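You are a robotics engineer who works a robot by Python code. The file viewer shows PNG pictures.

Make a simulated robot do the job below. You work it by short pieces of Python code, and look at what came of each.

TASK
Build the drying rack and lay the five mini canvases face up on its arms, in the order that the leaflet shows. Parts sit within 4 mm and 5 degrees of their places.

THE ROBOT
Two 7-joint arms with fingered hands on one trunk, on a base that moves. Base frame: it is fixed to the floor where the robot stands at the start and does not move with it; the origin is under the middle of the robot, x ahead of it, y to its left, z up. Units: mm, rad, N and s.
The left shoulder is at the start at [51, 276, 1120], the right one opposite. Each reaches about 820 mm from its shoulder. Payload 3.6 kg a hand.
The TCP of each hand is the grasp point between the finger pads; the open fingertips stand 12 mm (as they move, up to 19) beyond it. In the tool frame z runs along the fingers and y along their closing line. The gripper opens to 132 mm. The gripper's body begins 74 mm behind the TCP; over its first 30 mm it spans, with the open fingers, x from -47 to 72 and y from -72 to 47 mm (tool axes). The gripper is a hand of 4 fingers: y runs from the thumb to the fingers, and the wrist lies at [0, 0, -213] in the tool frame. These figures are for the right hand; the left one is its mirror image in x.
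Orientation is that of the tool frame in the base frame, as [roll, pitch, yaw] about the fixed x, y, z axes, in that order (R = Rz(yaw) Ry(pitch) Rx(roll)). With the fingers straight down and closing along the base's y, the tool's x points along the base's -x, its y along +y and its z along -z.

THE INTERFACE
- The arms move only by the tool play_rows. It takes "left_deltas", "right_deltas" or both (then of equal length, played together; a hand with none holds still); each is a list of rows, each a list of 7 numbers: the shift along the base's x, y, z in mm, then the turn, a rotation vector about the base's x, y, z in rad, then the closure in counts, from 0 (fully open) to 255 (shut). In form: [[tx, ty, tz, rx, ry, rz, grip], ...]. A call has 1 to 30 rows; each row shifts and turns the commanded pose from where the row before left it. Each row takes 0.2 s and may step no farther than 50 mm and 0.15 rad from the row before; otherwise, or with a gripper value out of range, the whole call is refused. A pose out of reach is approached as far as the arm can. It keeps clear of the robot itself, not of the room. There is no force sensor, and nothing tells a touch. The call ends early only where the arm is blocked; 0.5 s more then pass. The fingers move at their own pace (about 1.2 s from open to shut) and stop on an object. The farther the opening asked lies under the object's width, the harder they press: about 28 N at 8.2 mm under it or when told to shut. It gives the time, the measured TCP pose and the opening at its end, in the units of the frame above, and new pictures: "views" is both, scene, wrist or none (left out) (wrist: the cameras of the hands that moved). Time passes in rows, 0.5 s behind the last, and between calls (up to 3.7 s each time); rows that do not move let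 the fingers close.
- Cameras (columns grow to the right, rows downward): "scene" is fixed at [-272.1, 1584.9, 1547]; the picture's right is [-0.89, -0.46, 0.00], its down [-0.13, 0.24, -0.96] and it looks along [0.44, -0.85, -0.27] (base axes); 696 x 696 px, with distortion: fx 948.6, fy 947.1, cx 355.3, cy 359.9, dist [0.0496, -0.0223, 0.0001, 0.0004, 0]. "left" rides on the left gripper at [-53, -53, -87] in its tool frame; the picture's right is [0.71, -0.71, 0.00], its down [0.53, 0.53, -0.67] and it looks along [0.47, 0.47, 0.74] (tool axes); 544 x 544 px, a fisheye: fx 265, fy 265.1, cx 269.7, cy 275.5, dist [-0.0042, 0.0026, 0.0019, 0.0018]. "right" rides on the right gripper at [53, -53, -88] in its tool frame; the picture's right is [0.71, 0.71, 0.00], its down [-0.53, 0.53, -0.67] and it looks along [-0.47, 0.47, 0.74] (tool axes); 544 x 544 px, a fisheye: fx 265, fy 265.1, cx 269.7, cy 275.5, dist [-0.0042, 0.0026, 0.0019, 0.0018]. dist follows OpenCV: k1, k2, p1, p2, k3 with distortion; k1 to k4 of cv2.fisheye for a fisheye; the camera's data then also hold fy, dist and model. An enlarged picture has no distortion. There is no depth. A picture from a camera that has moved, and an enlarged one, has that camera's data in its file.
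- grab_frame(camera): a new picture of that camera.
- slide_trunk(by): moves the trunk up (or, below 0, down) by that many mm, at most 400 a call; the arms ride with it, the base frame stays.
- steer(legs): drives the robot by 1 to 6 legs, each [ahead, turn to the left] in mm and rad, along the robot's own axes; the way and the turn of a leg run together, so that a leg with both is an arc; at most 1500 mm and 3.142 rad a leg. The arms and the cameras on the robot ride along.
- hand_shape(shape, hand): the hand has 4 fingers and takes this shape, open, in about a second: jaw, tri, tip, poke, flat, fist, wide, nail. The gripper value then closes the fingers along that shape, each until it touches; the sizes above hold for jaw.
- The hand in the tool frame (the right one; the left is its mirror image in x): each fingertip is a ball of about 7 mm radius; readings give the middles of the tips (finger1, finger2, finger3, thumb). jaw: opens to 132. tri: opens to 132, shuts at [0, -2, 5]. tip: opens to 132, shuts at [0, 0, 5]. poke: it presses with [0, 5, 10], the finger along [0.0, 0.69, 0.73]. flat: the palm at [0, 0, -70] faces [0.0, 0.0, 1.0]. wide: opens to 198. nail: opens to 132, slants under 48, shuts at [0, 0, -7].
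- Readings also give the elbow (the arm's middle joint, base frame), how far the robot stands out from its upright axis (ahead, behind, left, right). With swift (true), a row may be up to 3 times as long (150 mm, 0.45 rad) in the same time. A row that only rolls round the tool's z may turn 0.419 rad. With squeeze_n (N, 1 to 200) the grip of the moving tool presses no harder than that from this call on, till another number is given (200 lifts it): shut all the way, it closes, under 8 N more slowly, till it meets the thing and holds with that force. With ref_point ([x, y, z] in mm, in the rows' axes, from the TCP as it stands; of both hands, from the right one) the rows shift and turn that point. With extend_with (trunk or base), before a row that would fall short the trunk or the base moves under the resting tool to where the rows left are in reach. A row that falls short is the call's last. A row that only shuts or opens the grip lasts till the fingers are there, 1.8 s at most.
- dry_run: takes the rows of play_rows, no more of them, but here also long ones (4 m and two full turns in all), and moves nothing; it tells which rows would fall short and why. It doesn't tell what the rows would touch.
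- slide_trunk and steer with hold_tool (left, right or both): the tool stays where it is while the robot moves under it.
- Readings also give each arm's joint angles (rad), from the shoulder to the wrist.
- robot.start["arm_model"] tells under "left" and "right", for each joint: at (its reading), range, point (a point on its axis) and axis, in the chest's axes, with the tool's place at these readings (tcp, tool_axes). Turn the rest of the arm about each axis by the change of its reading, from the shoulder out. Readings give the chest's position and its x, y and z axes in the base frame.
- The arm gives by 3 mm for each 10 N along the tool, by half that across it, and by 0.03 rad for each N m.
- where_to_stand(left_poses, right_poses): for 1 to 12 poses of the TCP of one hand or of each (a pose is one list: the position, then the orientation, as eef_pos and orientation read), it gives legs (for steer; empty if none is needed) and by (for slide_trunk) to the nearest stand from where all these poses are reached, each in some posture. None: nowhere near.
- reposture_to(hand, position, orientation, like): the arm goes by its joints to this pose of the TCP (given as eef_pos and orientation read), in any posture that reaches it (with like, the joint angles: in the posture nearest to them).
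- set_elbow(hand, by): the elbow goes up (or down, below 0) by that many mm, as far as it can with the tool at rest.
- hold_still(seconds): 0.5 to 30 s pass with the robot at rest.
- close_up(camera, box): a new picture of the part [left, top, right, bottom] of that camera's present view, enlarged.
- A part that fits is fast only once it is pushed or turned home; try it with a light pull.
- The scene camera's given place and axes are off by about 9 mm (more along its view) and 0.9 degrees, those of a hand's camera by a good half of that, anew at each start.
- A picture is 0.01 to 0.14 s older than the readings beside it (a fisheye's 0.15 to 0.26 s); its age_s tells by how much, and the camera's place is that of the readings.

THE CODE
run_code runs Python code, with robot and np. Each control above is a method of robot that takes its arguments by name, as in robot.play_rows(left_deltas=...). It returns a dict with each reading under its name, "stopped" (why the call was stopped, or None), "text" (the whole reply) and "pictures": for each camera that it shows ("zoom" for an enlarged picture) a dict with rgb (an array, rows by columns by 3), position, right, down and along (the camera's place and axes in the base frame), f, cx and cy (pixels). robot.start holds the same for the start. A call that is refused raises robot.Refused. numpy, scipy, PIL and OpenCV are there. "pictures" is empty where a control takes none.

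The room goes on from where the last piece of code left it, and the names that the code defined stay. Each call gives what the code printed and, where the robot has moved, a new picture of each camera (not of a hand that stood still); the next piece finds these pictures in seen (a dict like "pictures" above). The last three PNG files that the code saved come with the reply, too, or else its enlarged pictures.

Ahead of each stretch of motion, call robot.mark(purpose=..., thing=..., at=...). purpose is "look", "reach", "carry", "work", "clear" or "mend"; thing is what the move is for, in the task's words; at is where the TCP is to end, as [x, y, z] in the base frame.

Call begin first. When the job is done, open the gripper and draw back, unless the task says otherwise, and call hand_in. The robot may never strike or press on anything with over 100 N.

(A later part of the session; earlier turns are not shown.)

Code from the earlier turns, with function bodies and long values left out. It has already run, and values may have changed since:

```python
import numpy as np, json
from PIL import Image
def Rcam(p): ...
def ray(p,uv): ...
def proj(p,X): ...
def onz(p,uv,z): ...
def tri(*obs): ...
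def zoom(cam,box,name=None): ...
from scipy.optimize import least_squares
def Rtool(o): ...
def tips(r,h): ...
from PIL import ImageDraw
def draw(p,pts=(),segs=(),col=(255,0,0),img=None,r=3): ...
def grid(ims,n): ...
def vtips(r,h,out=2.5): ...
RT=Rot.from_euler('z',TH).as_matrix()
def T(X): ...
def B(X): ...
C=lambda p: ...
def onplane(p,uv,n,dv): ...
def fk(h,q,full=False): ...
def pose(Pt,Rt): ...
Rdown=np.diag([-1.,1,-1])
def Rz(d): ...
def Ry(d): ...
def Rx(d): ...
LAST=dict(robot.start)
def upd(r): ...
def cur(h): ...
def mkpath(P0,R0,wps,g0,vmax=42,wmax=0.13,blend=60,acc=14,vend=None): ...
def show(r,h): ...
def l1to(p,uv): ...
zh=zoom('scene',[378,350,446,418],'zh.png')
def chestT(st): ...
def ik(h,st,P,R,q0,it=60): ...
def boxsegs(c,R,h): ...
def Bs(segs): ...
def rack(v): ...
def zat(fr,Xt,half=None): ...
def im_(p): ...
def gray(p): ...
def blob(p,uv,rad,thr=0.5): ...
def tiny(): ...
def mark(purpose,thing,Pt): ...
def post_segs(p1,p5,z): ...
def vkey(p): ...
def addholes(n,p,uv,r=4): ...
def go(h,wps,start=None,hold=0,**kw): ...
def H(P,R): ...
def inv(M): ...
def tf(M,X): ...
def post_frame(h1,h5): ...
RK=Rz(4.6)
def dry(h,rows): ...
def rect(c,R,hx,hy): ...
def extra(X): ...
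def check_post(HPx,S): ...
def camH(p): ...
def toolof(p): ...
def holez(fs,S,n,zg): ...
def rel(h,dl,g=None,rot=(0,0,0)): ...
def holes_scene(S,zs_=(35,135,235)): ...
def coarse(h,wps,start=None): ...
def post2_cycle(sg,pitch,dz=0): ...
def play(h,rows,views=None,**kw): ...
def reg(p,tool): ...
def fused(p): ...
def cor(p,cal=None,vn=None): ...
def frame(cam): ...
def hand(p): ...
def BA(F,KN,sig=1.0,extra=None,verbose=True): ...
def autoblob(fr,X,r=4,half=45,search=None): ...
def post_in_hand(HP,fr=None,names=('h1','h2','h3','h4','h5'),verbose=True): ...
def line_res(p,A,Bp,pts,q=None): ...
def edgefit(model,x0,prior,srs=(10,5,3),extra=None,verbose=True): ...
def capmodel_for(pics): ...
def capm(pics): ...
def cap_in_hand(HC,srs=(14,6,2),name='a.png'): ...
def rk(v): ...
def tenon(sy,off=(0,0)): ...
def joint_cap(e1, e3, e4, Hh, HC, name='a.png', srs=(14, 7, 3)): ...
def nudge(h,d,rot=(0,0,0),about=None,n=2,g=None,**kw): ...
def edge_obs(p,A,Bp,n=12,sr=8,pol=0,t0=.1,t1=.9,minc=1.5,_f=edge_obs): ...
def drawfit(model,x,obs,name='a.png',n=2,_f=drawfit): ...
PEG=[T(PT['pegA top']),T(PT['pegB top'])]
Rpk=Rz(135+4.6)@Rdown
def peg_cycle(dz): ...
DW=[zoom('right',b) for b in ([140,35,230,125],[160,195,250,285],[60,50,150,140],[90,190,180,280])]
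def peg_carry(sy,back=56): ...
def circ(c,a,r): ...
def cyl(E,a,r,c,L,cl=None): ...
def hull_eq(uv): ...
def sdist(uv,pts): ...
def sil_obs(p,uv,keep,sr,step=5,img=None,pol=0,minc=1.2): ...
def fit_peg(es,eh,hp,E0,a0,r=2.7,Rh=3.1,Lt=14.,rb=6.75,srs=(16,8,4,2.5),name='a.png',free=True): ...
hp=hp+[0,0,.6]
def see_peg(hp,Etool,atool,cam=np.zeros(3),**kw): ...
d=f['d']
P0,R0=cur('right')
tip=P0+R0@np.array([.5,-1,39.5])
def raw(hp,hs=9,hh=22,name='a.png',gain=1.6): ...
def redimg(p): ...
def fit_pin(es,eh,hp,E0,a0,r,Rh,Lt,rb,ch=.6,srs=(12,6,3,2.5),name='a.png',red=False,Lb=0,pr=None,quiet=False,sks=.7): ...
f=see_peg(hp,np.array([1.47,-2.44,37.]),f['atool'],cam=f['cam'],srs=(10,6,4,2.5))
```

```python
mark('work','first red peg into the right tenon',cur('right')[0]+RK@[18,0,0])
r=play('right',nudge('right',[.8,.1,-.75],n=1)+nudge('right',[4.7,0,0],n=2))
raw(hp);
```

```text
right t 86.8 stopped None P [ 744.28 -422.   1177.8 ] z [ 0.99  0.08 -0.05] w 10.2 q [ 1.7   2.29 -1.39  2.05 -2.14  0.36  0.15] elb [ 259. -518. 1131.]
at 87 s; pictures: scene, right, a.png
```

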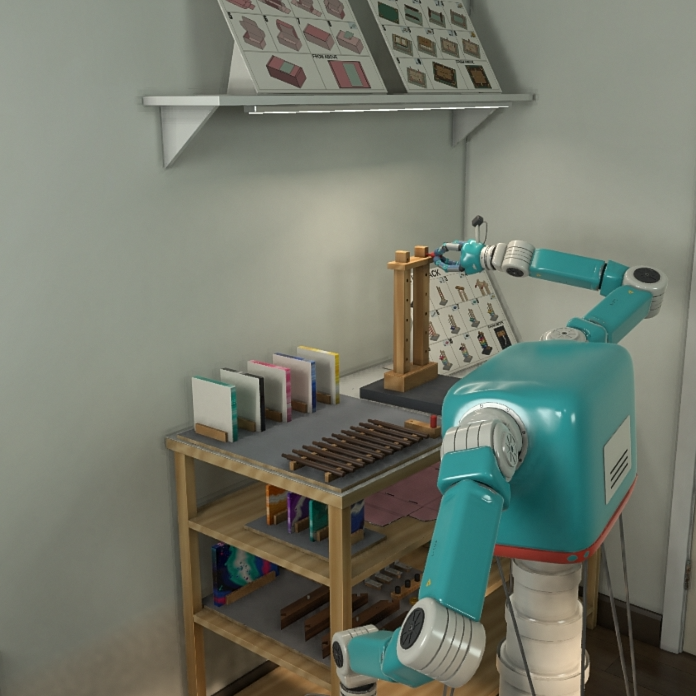

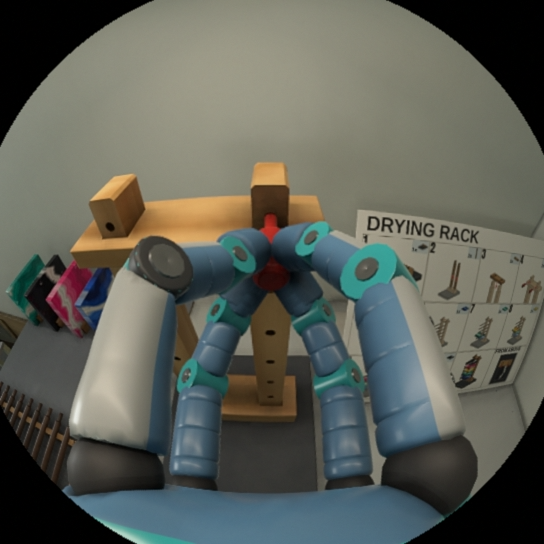

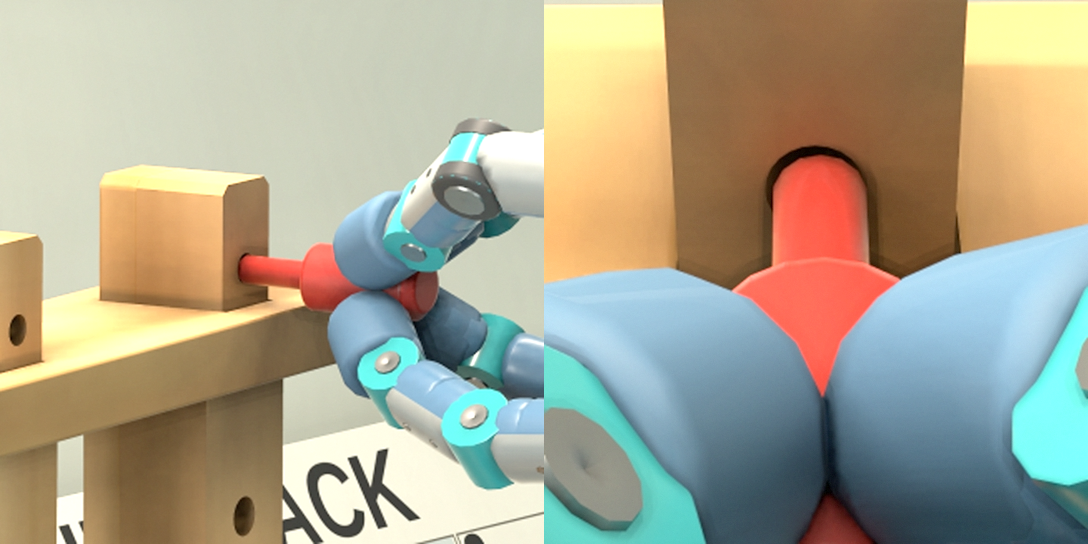

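```python
r=play('right',nudge('right',[1,.45,0],n=1)+nudge('right',[3,0,0],n=2),views='none')
raw(hp);
```

```text
right t 87.9 stopped None P [ 747.6  -421.26 1177.4 ] z [ 0.99  0.08 -0.05] w 10.6 q [ 1.71  2.27 -1.4   2.04 -2.15  0.36  0.17] elb [ 262. -519. 1134.]
at 88 s; pictures: scene, right, a.png
```

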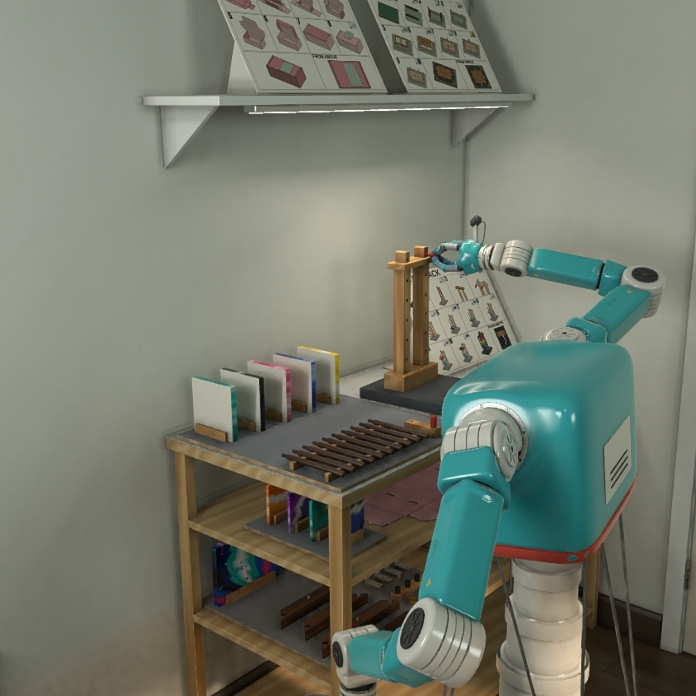

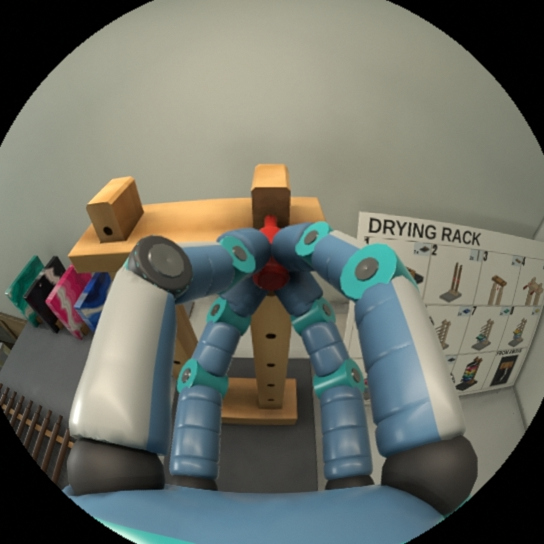

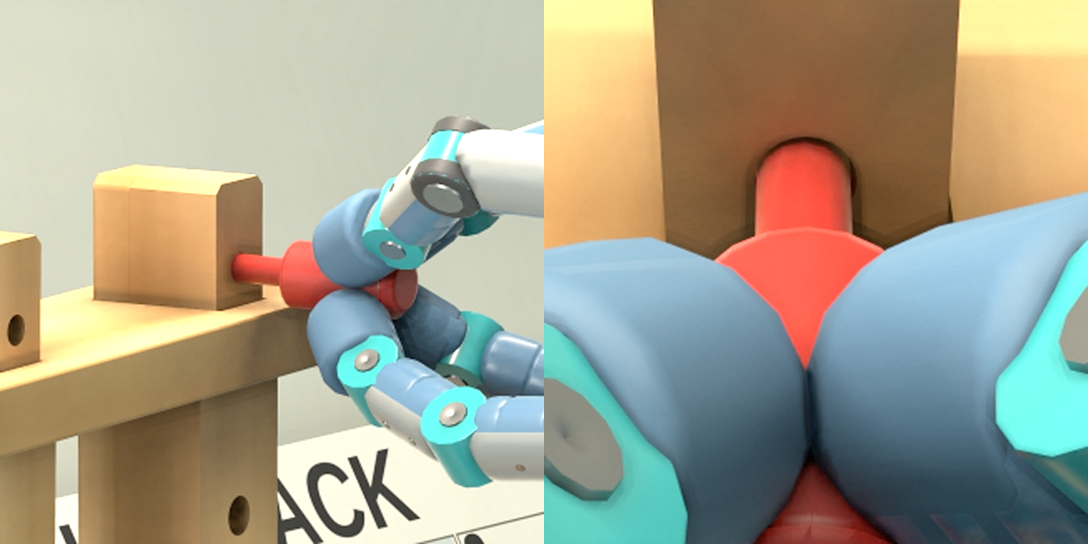

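```python
r=play('right',nudge('right',[13,-.2,0],n=4),views='none')
raw(hp+RK@[3,0,0]);
```

```text
right t 89.2 stopped None P [ 759.18 -419.9  1178.2 ] z [ 0.99  0.08 -0.05] w 10.5 q [ 1.71  2.23 -1.4   2.01 -2.18  0.36  0.18] elb [ 277. -518. 1133.]
at 89 s; pictures: scene, right, a.png
```

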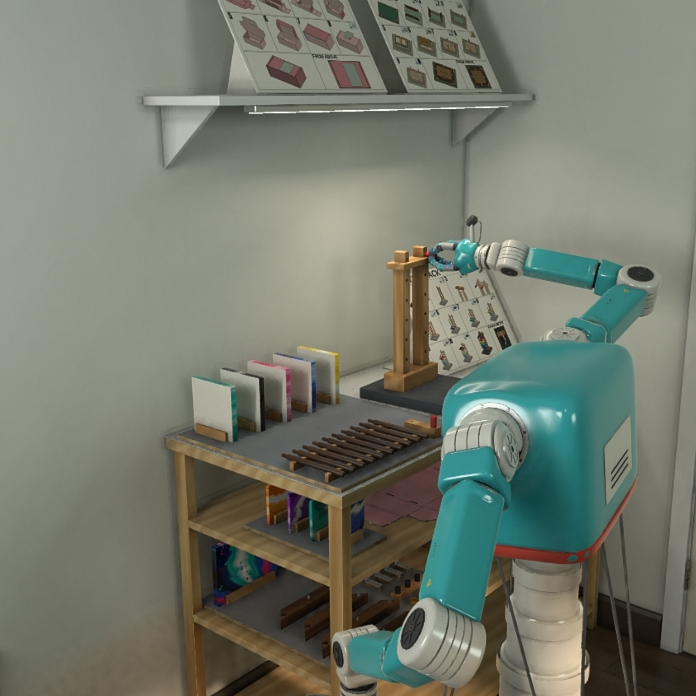

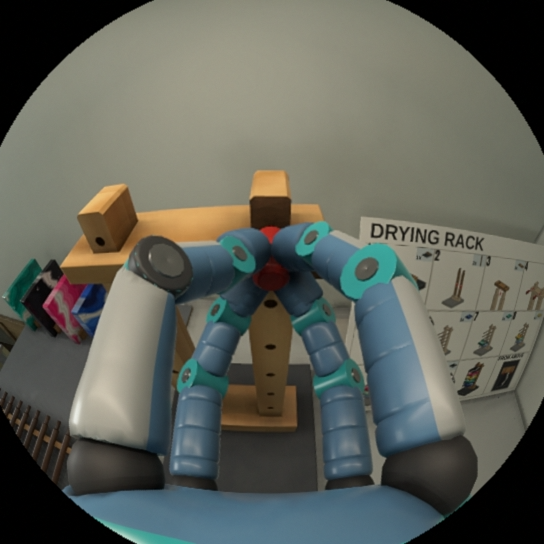

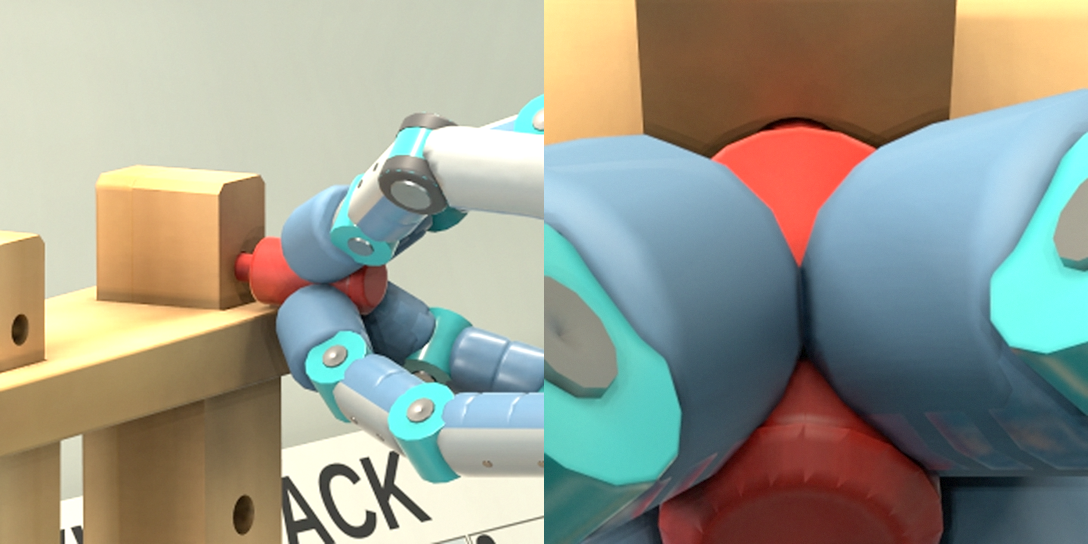

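```python
def base_check(ref=None):
    fs=frame('scene'); p=zat(fs,rk([0,0,30]),40)
    c=lambda v: rk(v)
    segs=[([30,80,0],[30,80,40]),([-30,80,0],[-30,80,40]),([-30,-80,0],[-30,-80,40]),([30,80,40],[-30,80,40]),([-30,80,0],[-30,-80,0])]
    out=[]
    for A,Bp in segs:
        pts=edge_obs(p,c(A),c(Bp),sr=10,n=10,t0=.15,t1=.8); out.append(round(float(np.median(line_res(p,c(A),c(Bp),pts)))/4,2) if len(pts) else None)
    return out
def post_lean():
    fs=frame('scene'); out=[]
    for sy in (1,-1):
        o=[]
        for z in (75,175,275):
            X=rk([-15,45*sy,z])
            try:
                p,b=autoblob(fs,B(X),half=40,search=7); o.append((RK.T@(T(onplane(cor(p),b,RT@RK[:,1],RK[:,1]@X))-X))[[0,2]].round(1).tolist())
            except Exception as e: o.append(None)
        out.append(o)
    return out
print(base_check(),post_lean())
# the same edges in a picture from before any touch
for A,Bp in [([30,80,0],[30,80,40]),([-30,80,0],[-30,80,40]),([-30,-80,0],[-30,-80,40]),([30,80,40],[-30,80,40]),([-30,80,0],[-30,-80,0])]:
    pts=edge_obs(zh,rk(A),rk(Bp),sr=10,n=10,t0=.15,t1=.8); print(round(float(np.median(line_res(zh,rk(A),rk(Bp),pts)))/4.7,2),end=' ')
tiny()
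```

```text
[-0.5, -0.68, 0.08, 0.38, -0.31] [[[1.4, 0.1], [1.9, 0.3], [2.5, 0.4]], [[1.4, 0.5], [3.4, 0.6], [5.3, 0.8]]]
-0.53 -0.71 -0.03 0.17 -0.38
at 89 s; pictures: a.png
```

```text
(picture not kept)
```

```python
r=play('right',nudge('right',[7,0,0],n=3),views='none')
raw(hp+RK@[6,0,0]); print(base_check(),post_lean())
```

```text
right t 90.3 stopped None P [ 763.65 -418.8  1177.4 ] z [ 0.99  0.08 -0.05] w 10.6 q [ 1.71  2.22 -1.4   2.   -2.18  0.37  0.19] elb [ 284. -518. 1133.]
[-0.51, -0.68, 0.08, 0.38, -0.28] [[[1.5, 0.1], [2.3, 0.3], [3.1, 0.5]], [[1.6, 0.6], [3.9, 0.7], [6.2, 0.8]]]
at 90 s; pictures: scene, right, a.png
```

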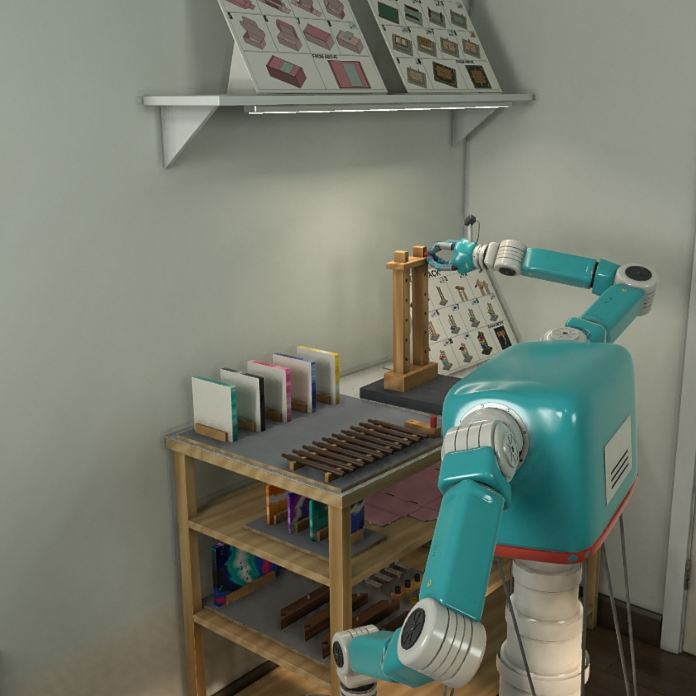

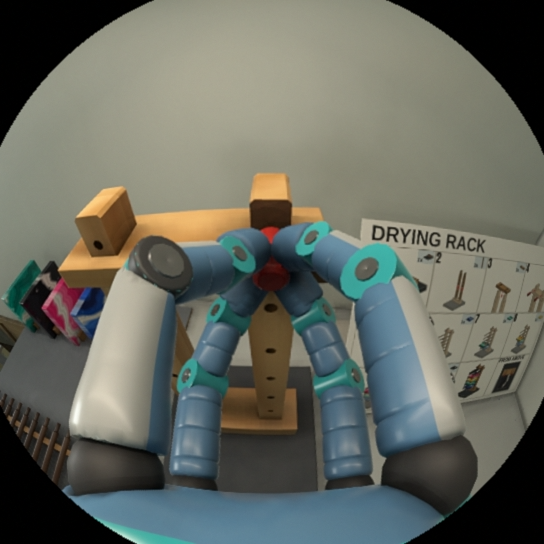

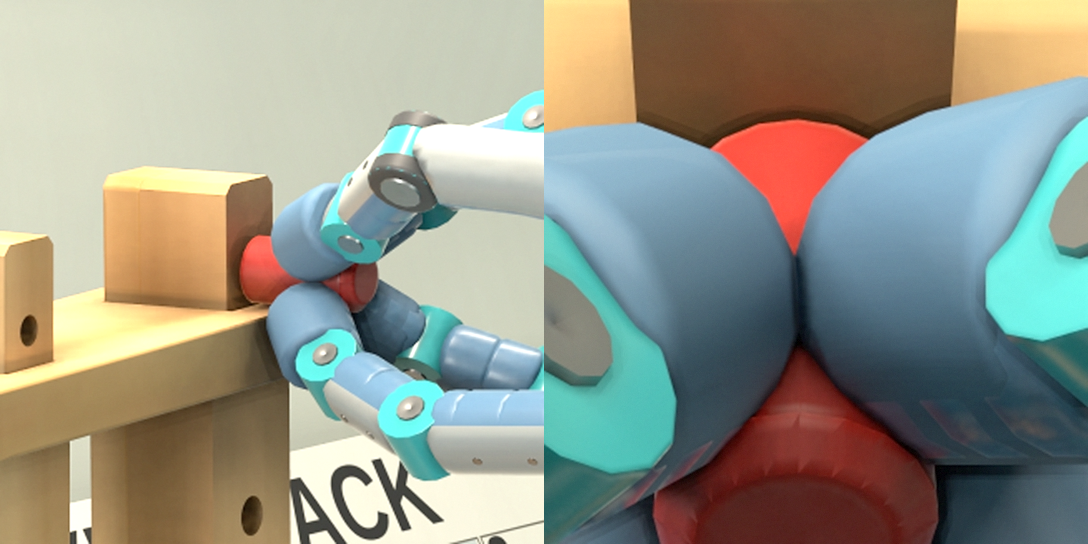

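```python
r=play('right',nudge('right',[4,0,0],n=2),views='none')
raw(hp+RK@[6,0,0]); print(base_check(),post_lean())
```

```text
right t 91.2 stopped None P [ 765.16 -419.59 1178.9 ] z [ 0.99  0.08 -0.05] w 10.6 q [ 1.71  2.21 -1.4   1.99 -2.18  0.37  0.19] elb [ 284. -519. 1137.]
[-0.5, -0.67, 0.08, 0.38, -0.31] [[[1.4, 0.1], [1.9, 0.3], [2.6, 0.5]], [[1.4, 0.6], [3.6, 0.7], [5.5, 0.8]]]
at 91 s; pictures: scene, a.png
```

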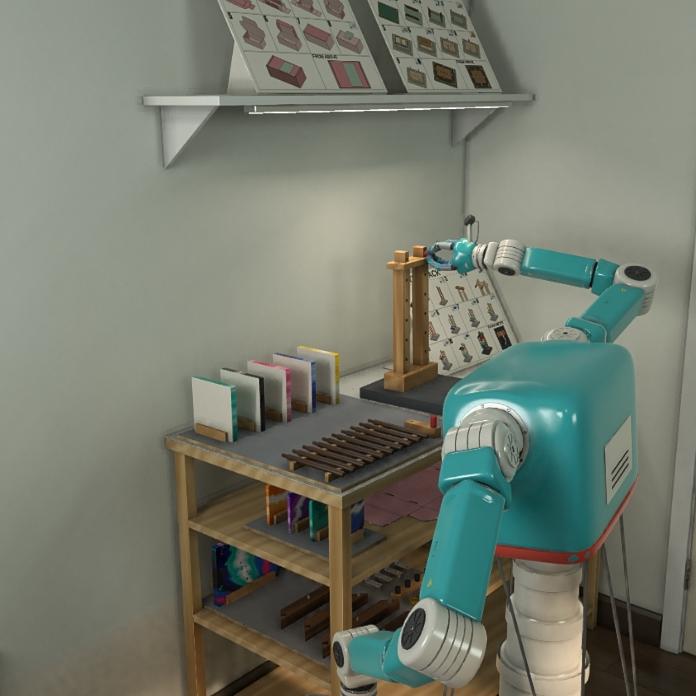

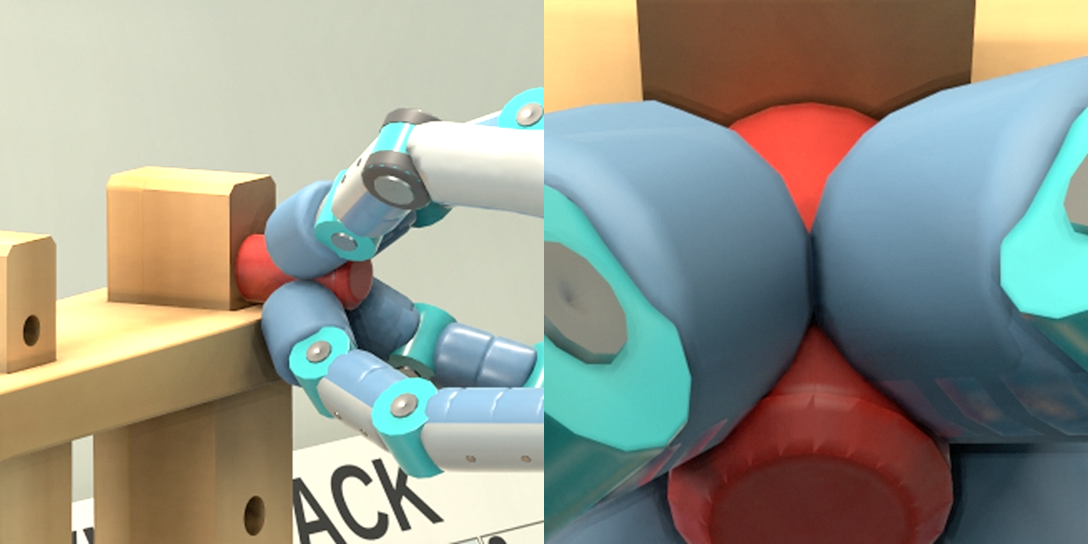

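```python
r=play('right',nudge('right',[-19,0,0],n=4),views='none')
raw(hp+RK@[-4,0,0]); print(base_check(),post_lean())
```

```text
right t 92.5 stopped None P [ 752.98 -420.57 1176.6 ] z [ 0.99  0.08 -0.05] w 10.6 q [ 1.7   2.25 -1.39  2.03 -2.17  0.36  0.18] elb [ 267. -518. 1130.]
[-0.5, -0.67, 0.08, 0.37, -0.28] [[[0.5, -0.1], [-0.3, 0.1], [-1.0, 0.2]], [[-0.5, -0.1], [-1.8, 0.0], [-3.2, 0.1]]]
at 92 s; pictures: scene, right, a.png
```

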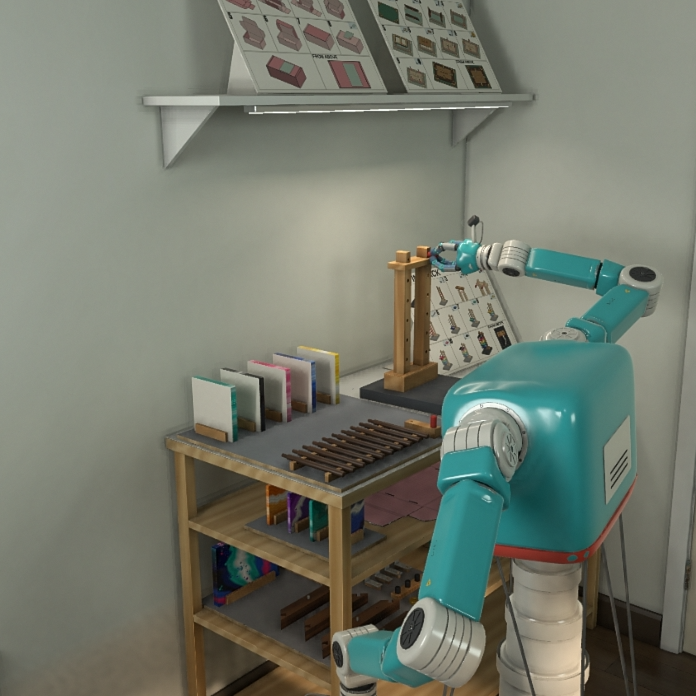

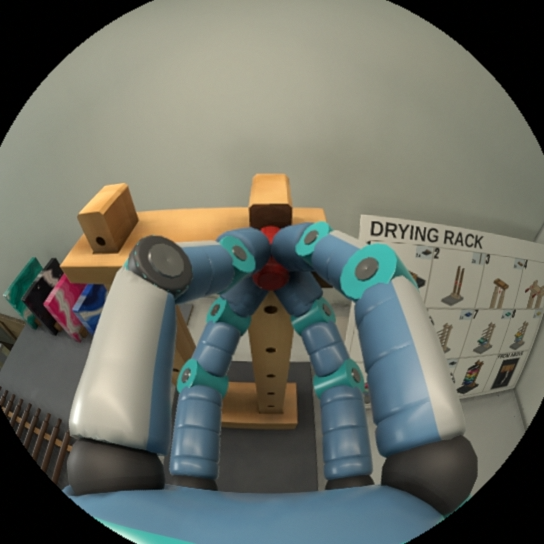

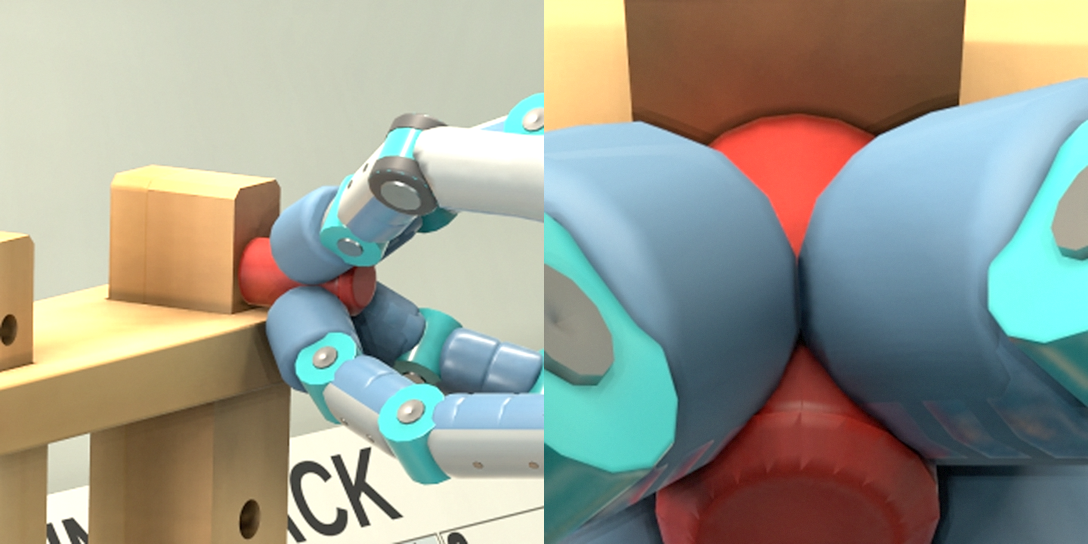

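```python
mark('clear','first red peg',cur('right')[0]+RK@[-50,0,0])
r=play('right',[rel('right',RK@[2,0,0],g=203)])
P0,R0=cur('right'); GPB=np.array([548.5,-130.6,877.3])
wps=[(P0+RK@[-55,0,0],R0,203),(np.array([600,-260,1080.]),RK@Ry(-40)@Rz(135)@Rdown),(GPB+[0,0,70],Rpk),(GPB+[0,0,40],Rpk)]
rows,tj=mkpath(P0,R0,wps,203,blend=[20,60,15],acc=12)
if dry('right',rows):
    mark('reach','second red peg',GPB)
    r=play('right',rows)
    fr=frame('right'); g2=zat(fr,PEG[1]+[0,0,-8],45)
    fs=frame('scene'); e=zat(fs,rk([-15,0,325]),30)
    grid([draw(cor(g2),B(np.array([PEG[1]]))),im_(e).resize((544,544))],2).save('a.png'); print(post_lean())
```

```text
right t 93.2 stopped None P [ 753.43 -420.78 1176.1 ] z [ 0.99  0.08 -0.05] w 16.7 q [ 1.7   2.25 -1.4   2.03 -2.17  0.36  0.18] elb [ 267. -518. 1130.]
17 rows; every row is in reach
right t 97.4 stopped None P [ 549.58 -129.02  916.8 ] z [ 0.   -0.01 -1.  ] w 28.2 q [ 1.42  1.29 -0.89  2.32 -1.27  1.72  0.73] elb [ 530. -413. 1081.]
[[[1.0, -0.1], [0.8, 0.2], [0.7, 0.3]], [None, None, [0.1, 0.3]]]
at 97 s; pictures: scene, right, a.png
```

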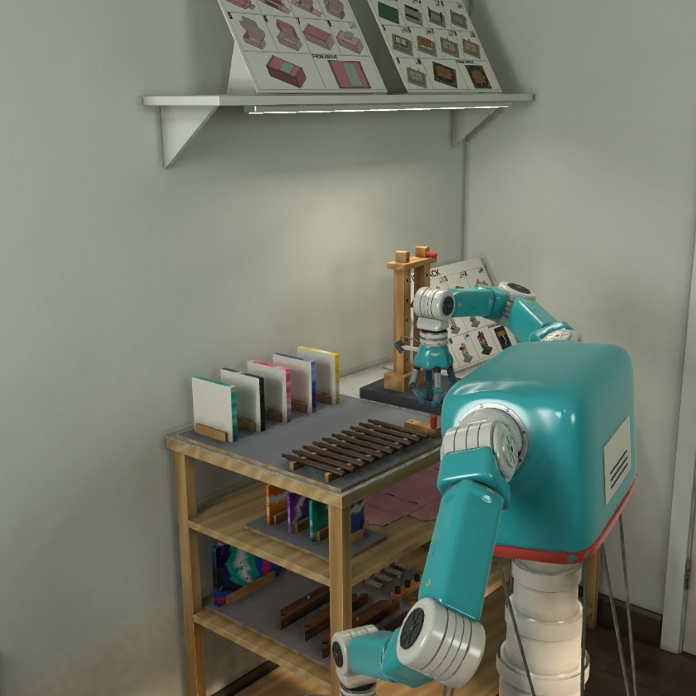

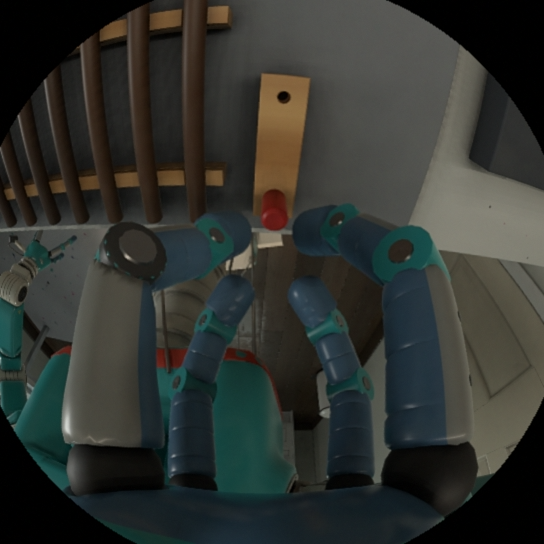

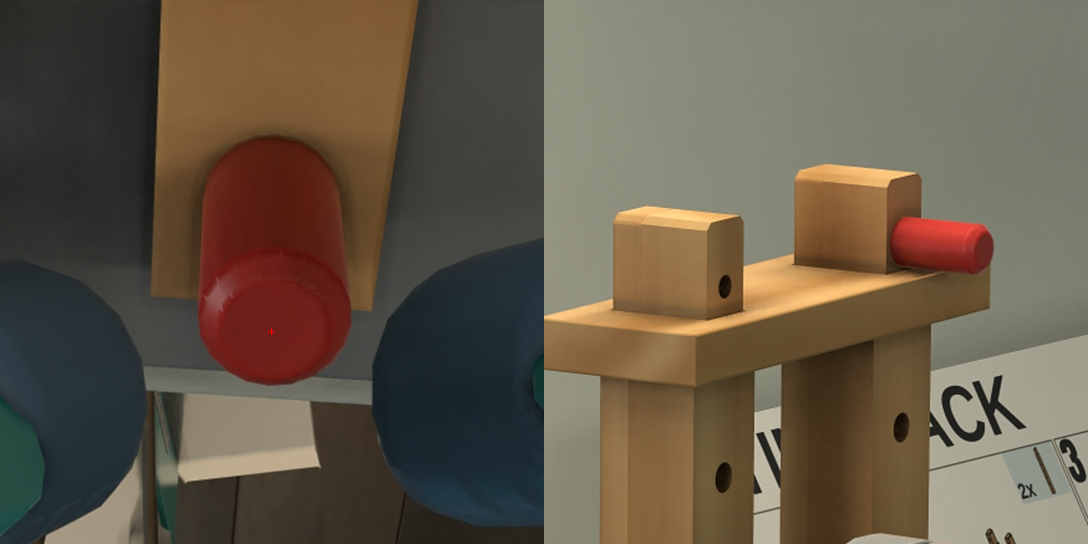

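```python
Hh=hand(fr); pb=T(onz(cor(g2),(274,330),876.4)); print(pb,Hh[:3,3]-cur('right')[0])
GP=pb+[0,0,1.3]
rows,tj=mkpath(Hh[:3,3],Hh[:3,:3],[(GP+[0,0,20],Rpk,203),(GP,Rpk,203)],203,vmax=14,acc=6,vend=5,blend=8)
mark('reach','second red peg',GP)
r=play('right',rows+[rel('right',[0,0,0],g=255)])
print(LAST['right_fingertips'])
rows,hp=peg_carry(1,back=54); hp=hp+RK@[.7,0,.9]
if 8<LAST['right_gripper_width']<14 and dry('right',rows+[rel('right',RK@[35,0,0])]):
    mark('carry','second red peg',hp+RK@[-26,0,0])
    r=play('right',rows)
    f=see_peg(hp,np.array([.5,-.8,41.5]),np.array([0,0,1.]),cam=np.array([1.,0,0]),srs=(30,20,12,6,3,2.5))
```

```text
[ 548.97 -131.23  876.4 ] [ 0.37 -0.98  0.05]
right t 100.4 stopped None P [ 550.95 -129.64  879.9 ] z [ 0. -0. -1.] w 10.5 q [ 1.33  1.28 -0.93  2.36 -1.38  1.66  0.73] elb [ 529. -418. 1065.]
[[10.5, 0.3, 5.1], [0.2, 10.9, 4.7], [-9.6, -0.2, 5.2], [0.1, -9.2, 3.9]]
20 rows; every row is in reach
right t 104.7 stopped None P [ 718.6 -334.6 1175.2] z [ 1.    0.08 -0.  ] w 10.5 q [ 1.6   2.25 -1.22  2.33 -2.55  0.61  0.66] elb [ 270. -513. 1143.]
tip-hole [-12.42  -1.79  -2.72] axis deg [ 0.65 -1.13] cam [ 3.4 -0.4 -0.7] hole [-0.2  0.2  0.1] r [2.84 3.05] [[(36, 0.4), (29, 0.6), 0], [(34, 0.3), (67, 0.1), 0]]
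  cam [ 4.35 -0.38 -0.72] Etool [ 0.34 -0.66 40.33]
at 105 s; pictures: scene, right, a.png
```

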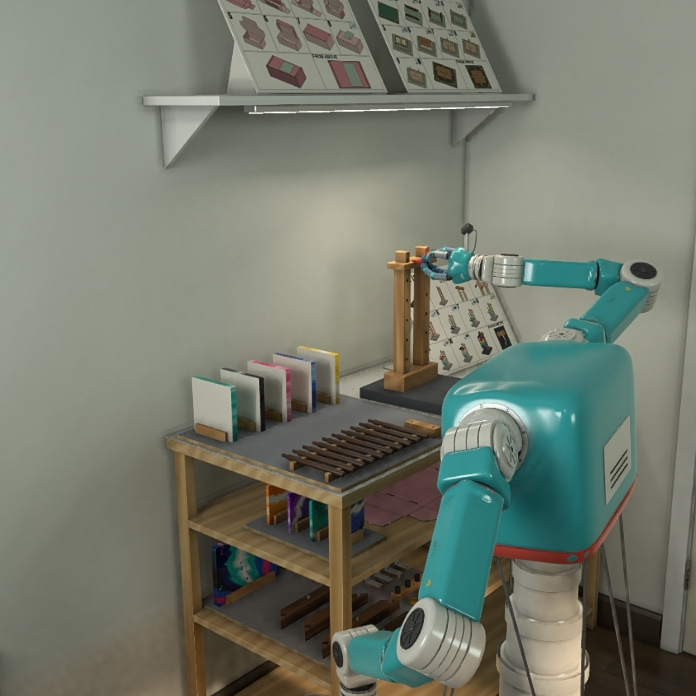

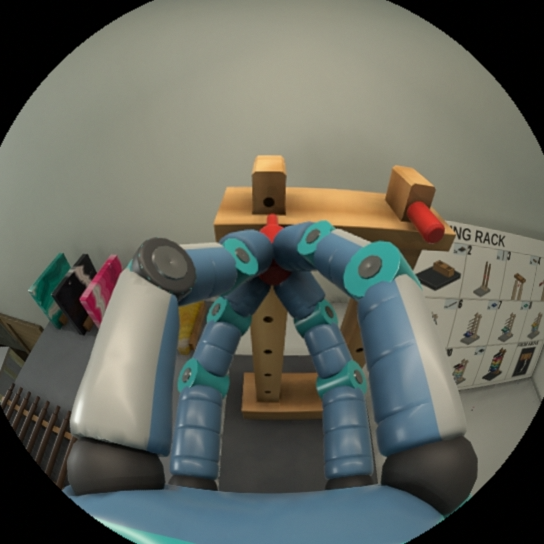

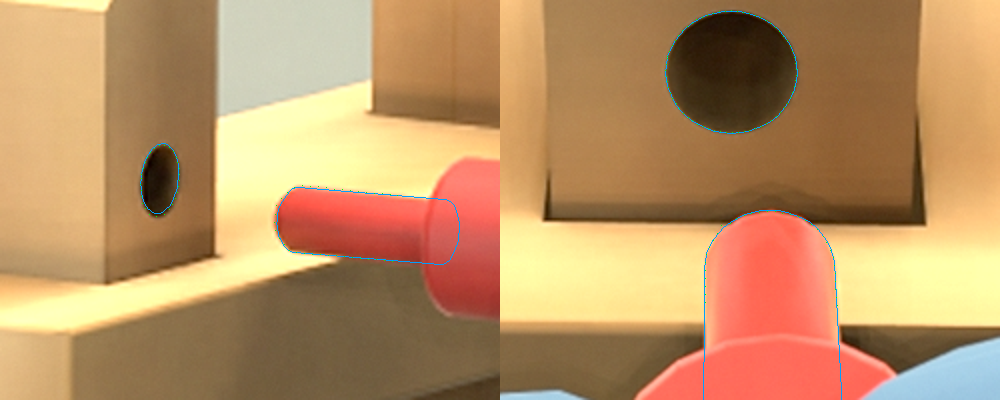

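```python
d=f['d']
r=play('right',nudge('right',[-4-d[0],-d[1],-d[2]],n=2),views='none')
f=see_peg(hp,f['Etool'],f['atool'],cam=f['cam'],srs=(20,12,6,3,2.5))
```

```text
right t 105.6 stopped None P [ 728.2  -331.74 1177.4 ] z [ 1.    0.08 -0.  ] w 10.5 q [ 1.6   2.22 -1.21  2.31 -2.55  0.62  0.65] elb [ 277. -515. 1143.]
tip-hole [-4.14 -0.15 -0.59] axis deg [ 0.92 -0.32] cam [-0.6 -0.1 -0. ] hole [-0.1 -0.1 -0.2] r [2.85 3.07] [[(34, 0.4), (25, 0.4), 0], [(36, 0.2), (42, 0.2), 0]]
  cam [ 3.78 -0.44 -0.77] Etool [ 0.27 -0.61 40.45]
at 106 s; pictures: scene, right, a.png
```

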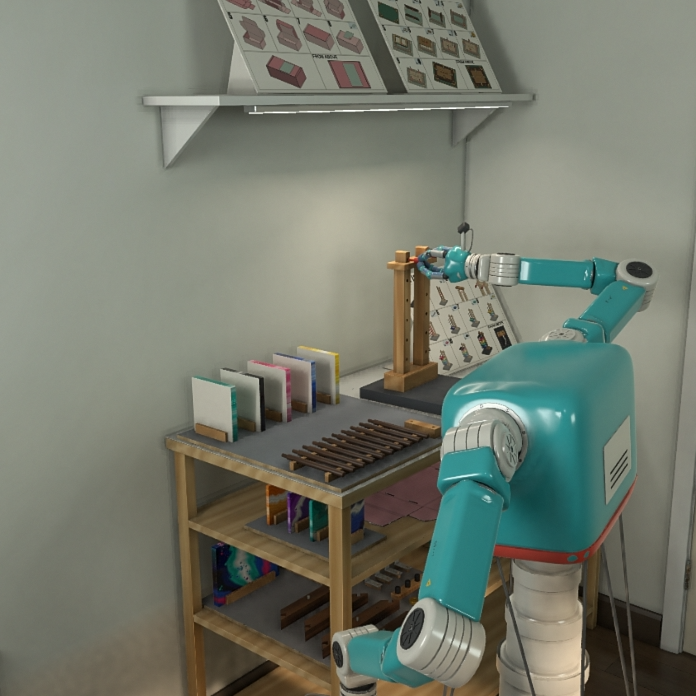

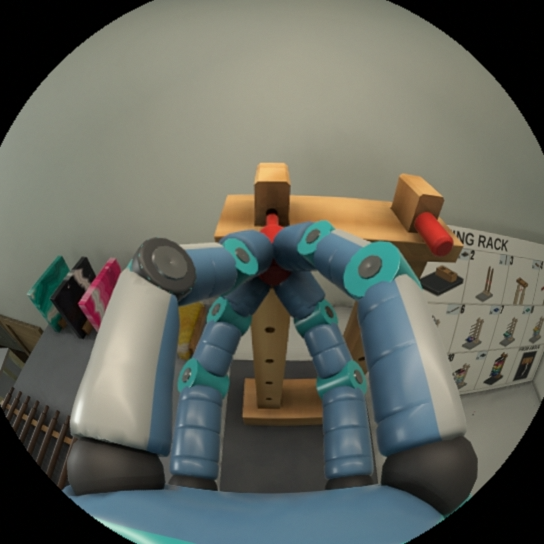

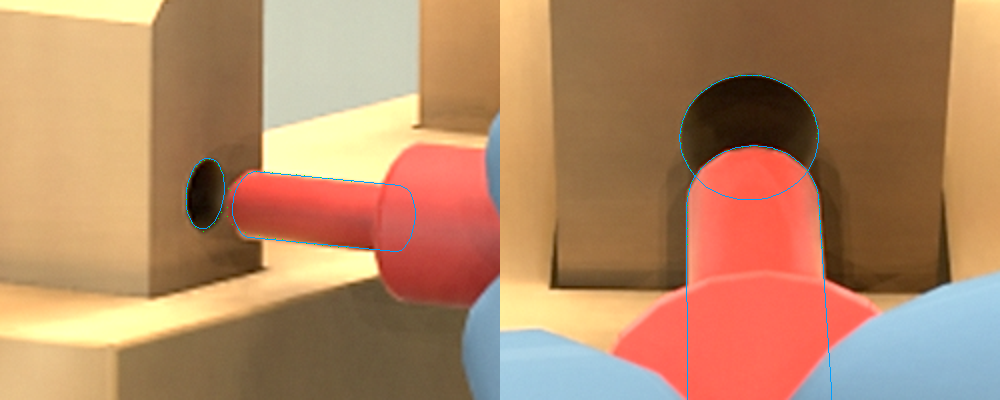

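```python
mark('work','second red peg into the left tenon',cur('right')[0]+RK@[30,0,0])
r=play('right',nudge('right',[2,.2,.65],n=1)+nudge('right',[14,0,0],n=4),views='none')
raw(hp+RK@[3,0,0]); print(post_lean())
```

```text
right t 107.1 stopped None P [ 741.98 -330.09 1179.2 ] z [ 1.    0.08 -0.  ] w 10.5 q [ 1.59  2.17 -1.2   2.26 -2.56  0.63  0.65] elb [ 296. -516. 1144.]
[[[1.9, 0.4], [3.6, 0.5], [5.3, 0.8]], [[0.7, 0.2], [1.1, 0.3], None]]
at 107 s; pictures: scene, right, a.png
```

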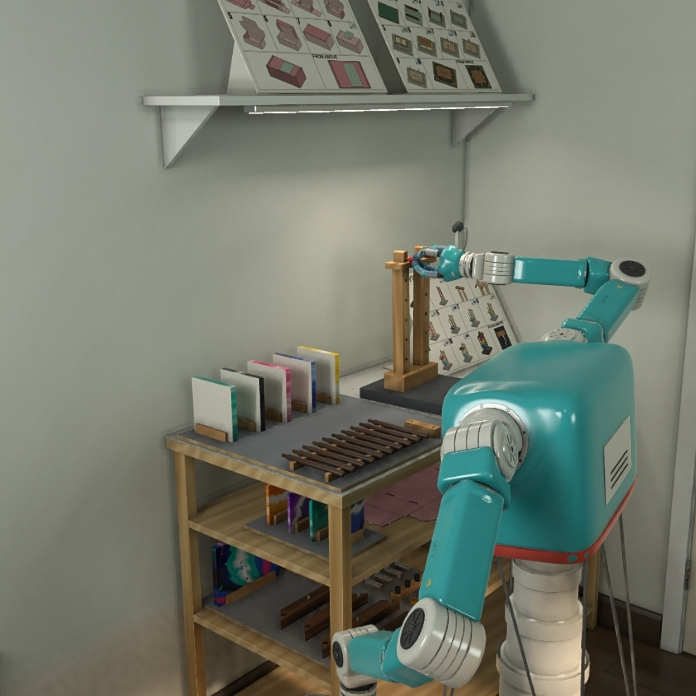

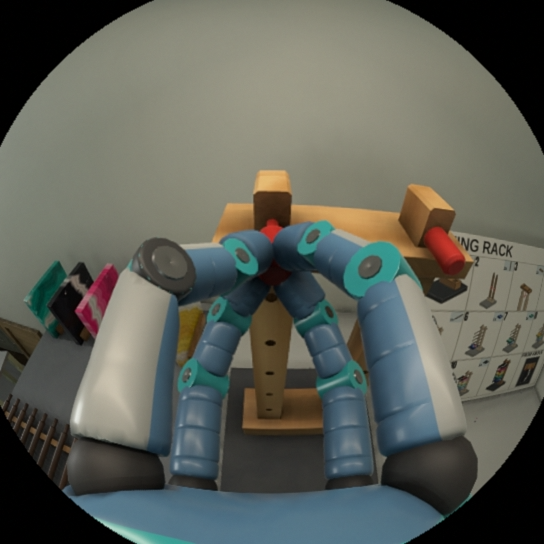

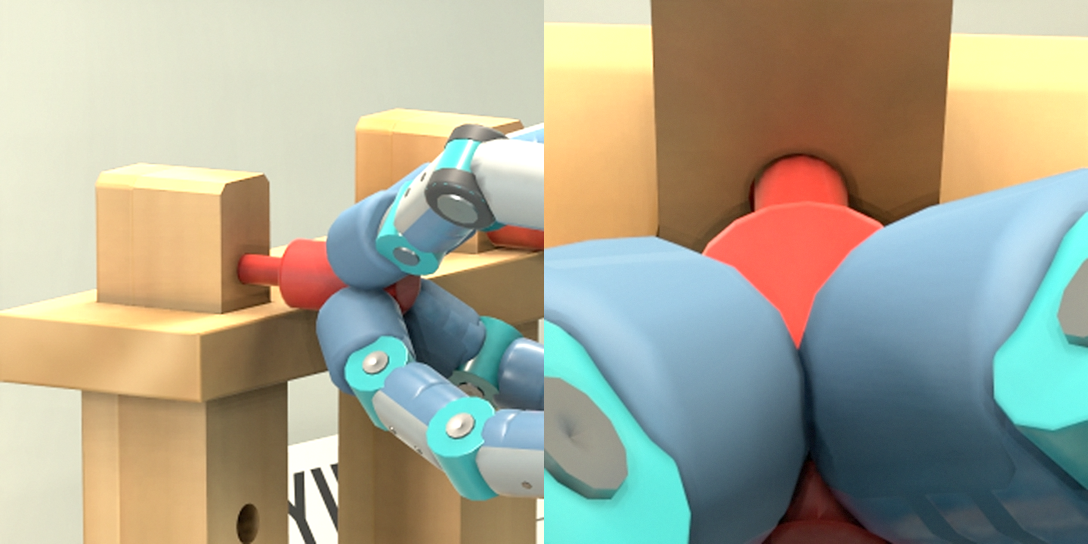

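```python
r=play('right',nudge('right',[12,0,0],n=3)+nudge('right',[5.5,0,0],n=2),views='none')
raw(hp+RK@[6,0,0]); print(base_check(),post_lean())
```

```text
right t 108.6 stopped None P [ 755.38 -329.56 1177.7 ] z [ 1.    0.08 -0.  ] w 10.9 q [ 1.58  2.12 -1.2   2.22 -2.57  0.63  0.64] elb [ 311. -514. 1144.]
[-0.5, -0.67, 0.07, 0.38, -0.27] [[[2.1, 0.6], [4.0, 0.7], [6.0, 1.0]], [[0.6, 0.2], [1.3, 0.3], None]]
at 109 s; pictures: scene, right, a.png
```

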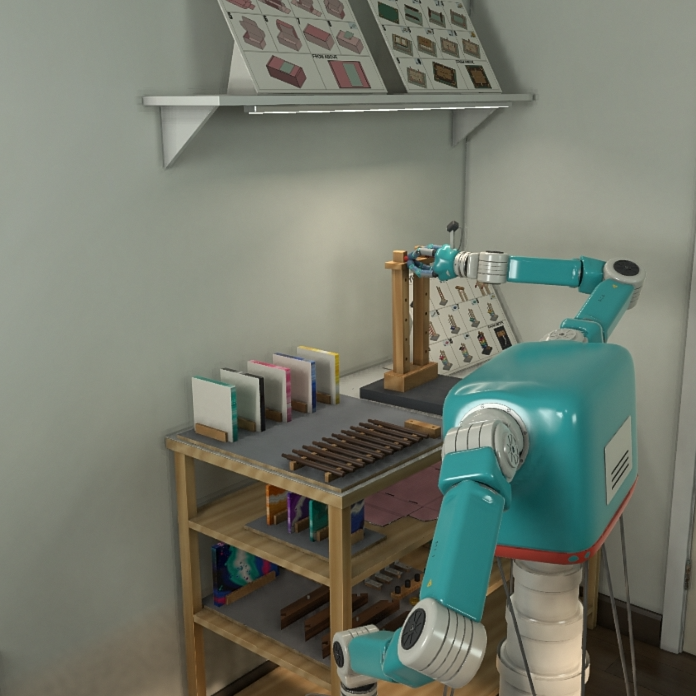

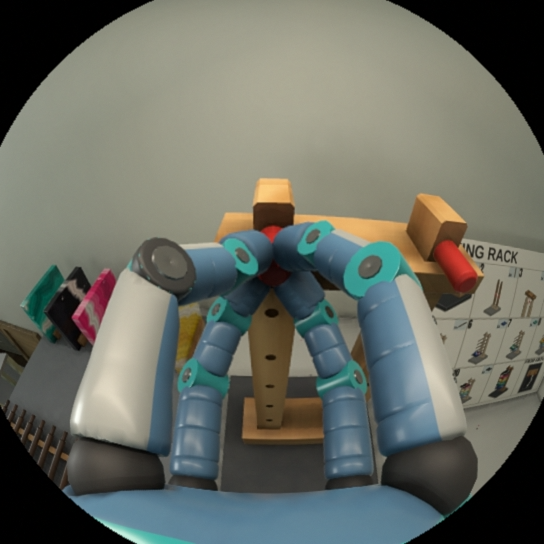

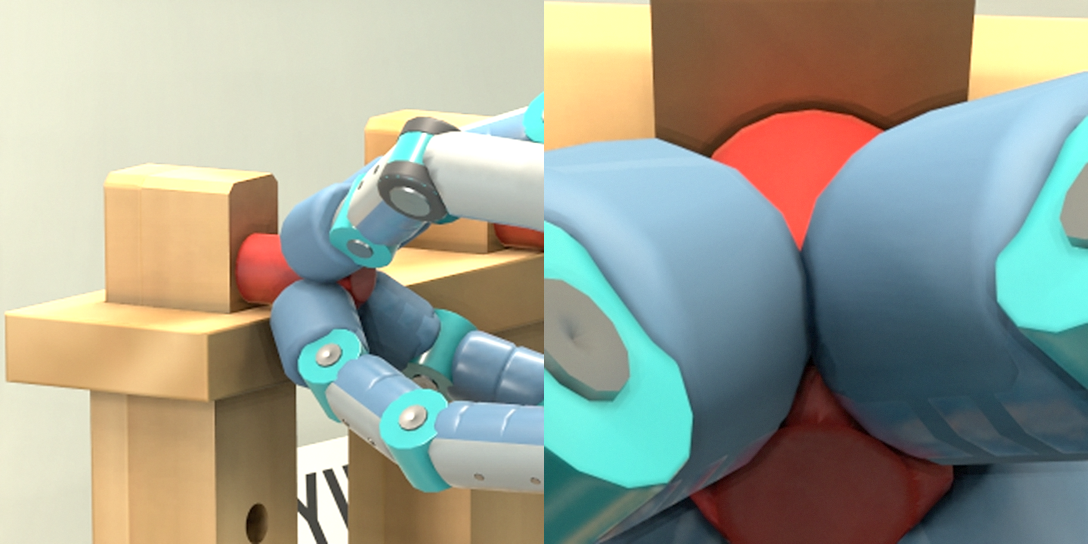

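```python
r=play('right',nudge('right',[2.5,0,0],n=1)+[rel('right',[0,0,0])]+nudge('right',[-18,0,0],n=4),views='none')
raw(hp+RK@[-3,0,0]); print(base_check(),post_lean())
# dowel 9 and 8 from the close views over the first peg
for p,pts in ((DW[0],[(331,176),(380,185),(337,317),(403,323),(346,312),(389,316),(355,163),(370,317)]),(DW[1],[(271,405),(350,405),(312,437)])):
    print(np.array([T(onz(cor(p),uv,846.4)) for uv in pts])[:,:2].round(1).tolist())
print('rails',[T(onz(cor(DW[0]),uv,843)).round(1) for uv in [(472,460),(468,519)]],[T(onz(cor(DW[1]),uv,843)).round(1) for uv in [(417,232),(414,290)]])
```

```text
right t 110.3 stopped None P [ 745.49 -330.23 1177.2 ] z [ 1.    0.08 -0.  ] w 10.8 q [ 1.58  2.15 -1.2   2.25 -2.57  0.63  0.65] elb [ 298. -513. 1143.]
[-0.5, -0.68, 0.07, 0.37, -0.24] [[[0.4, -0.1], [-0.5, 0.1], [-1.3, 0.4]], [[0.0, -0.0], [-0.0, 0.1], None]]
[[693.8, -78.2], [693.5, -86.2], [676.8, -76.3], [677.0, -88.3], [677.6, -78.0], [677.7, -85.8], [695.6, -82.4], [677.3, -82.3]]
[[528.9, -76.3], [530.0, -88.6], [522.9, -82.2]]
rails [array([657.4, -99.8, 843. ]), array([647. , -98.5, 843. ])] [array([560.3, -99.3, 843. ]), array([550.2, -98.6, 843. ])]
at 110 s; pictures: scene, right, a.png
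```

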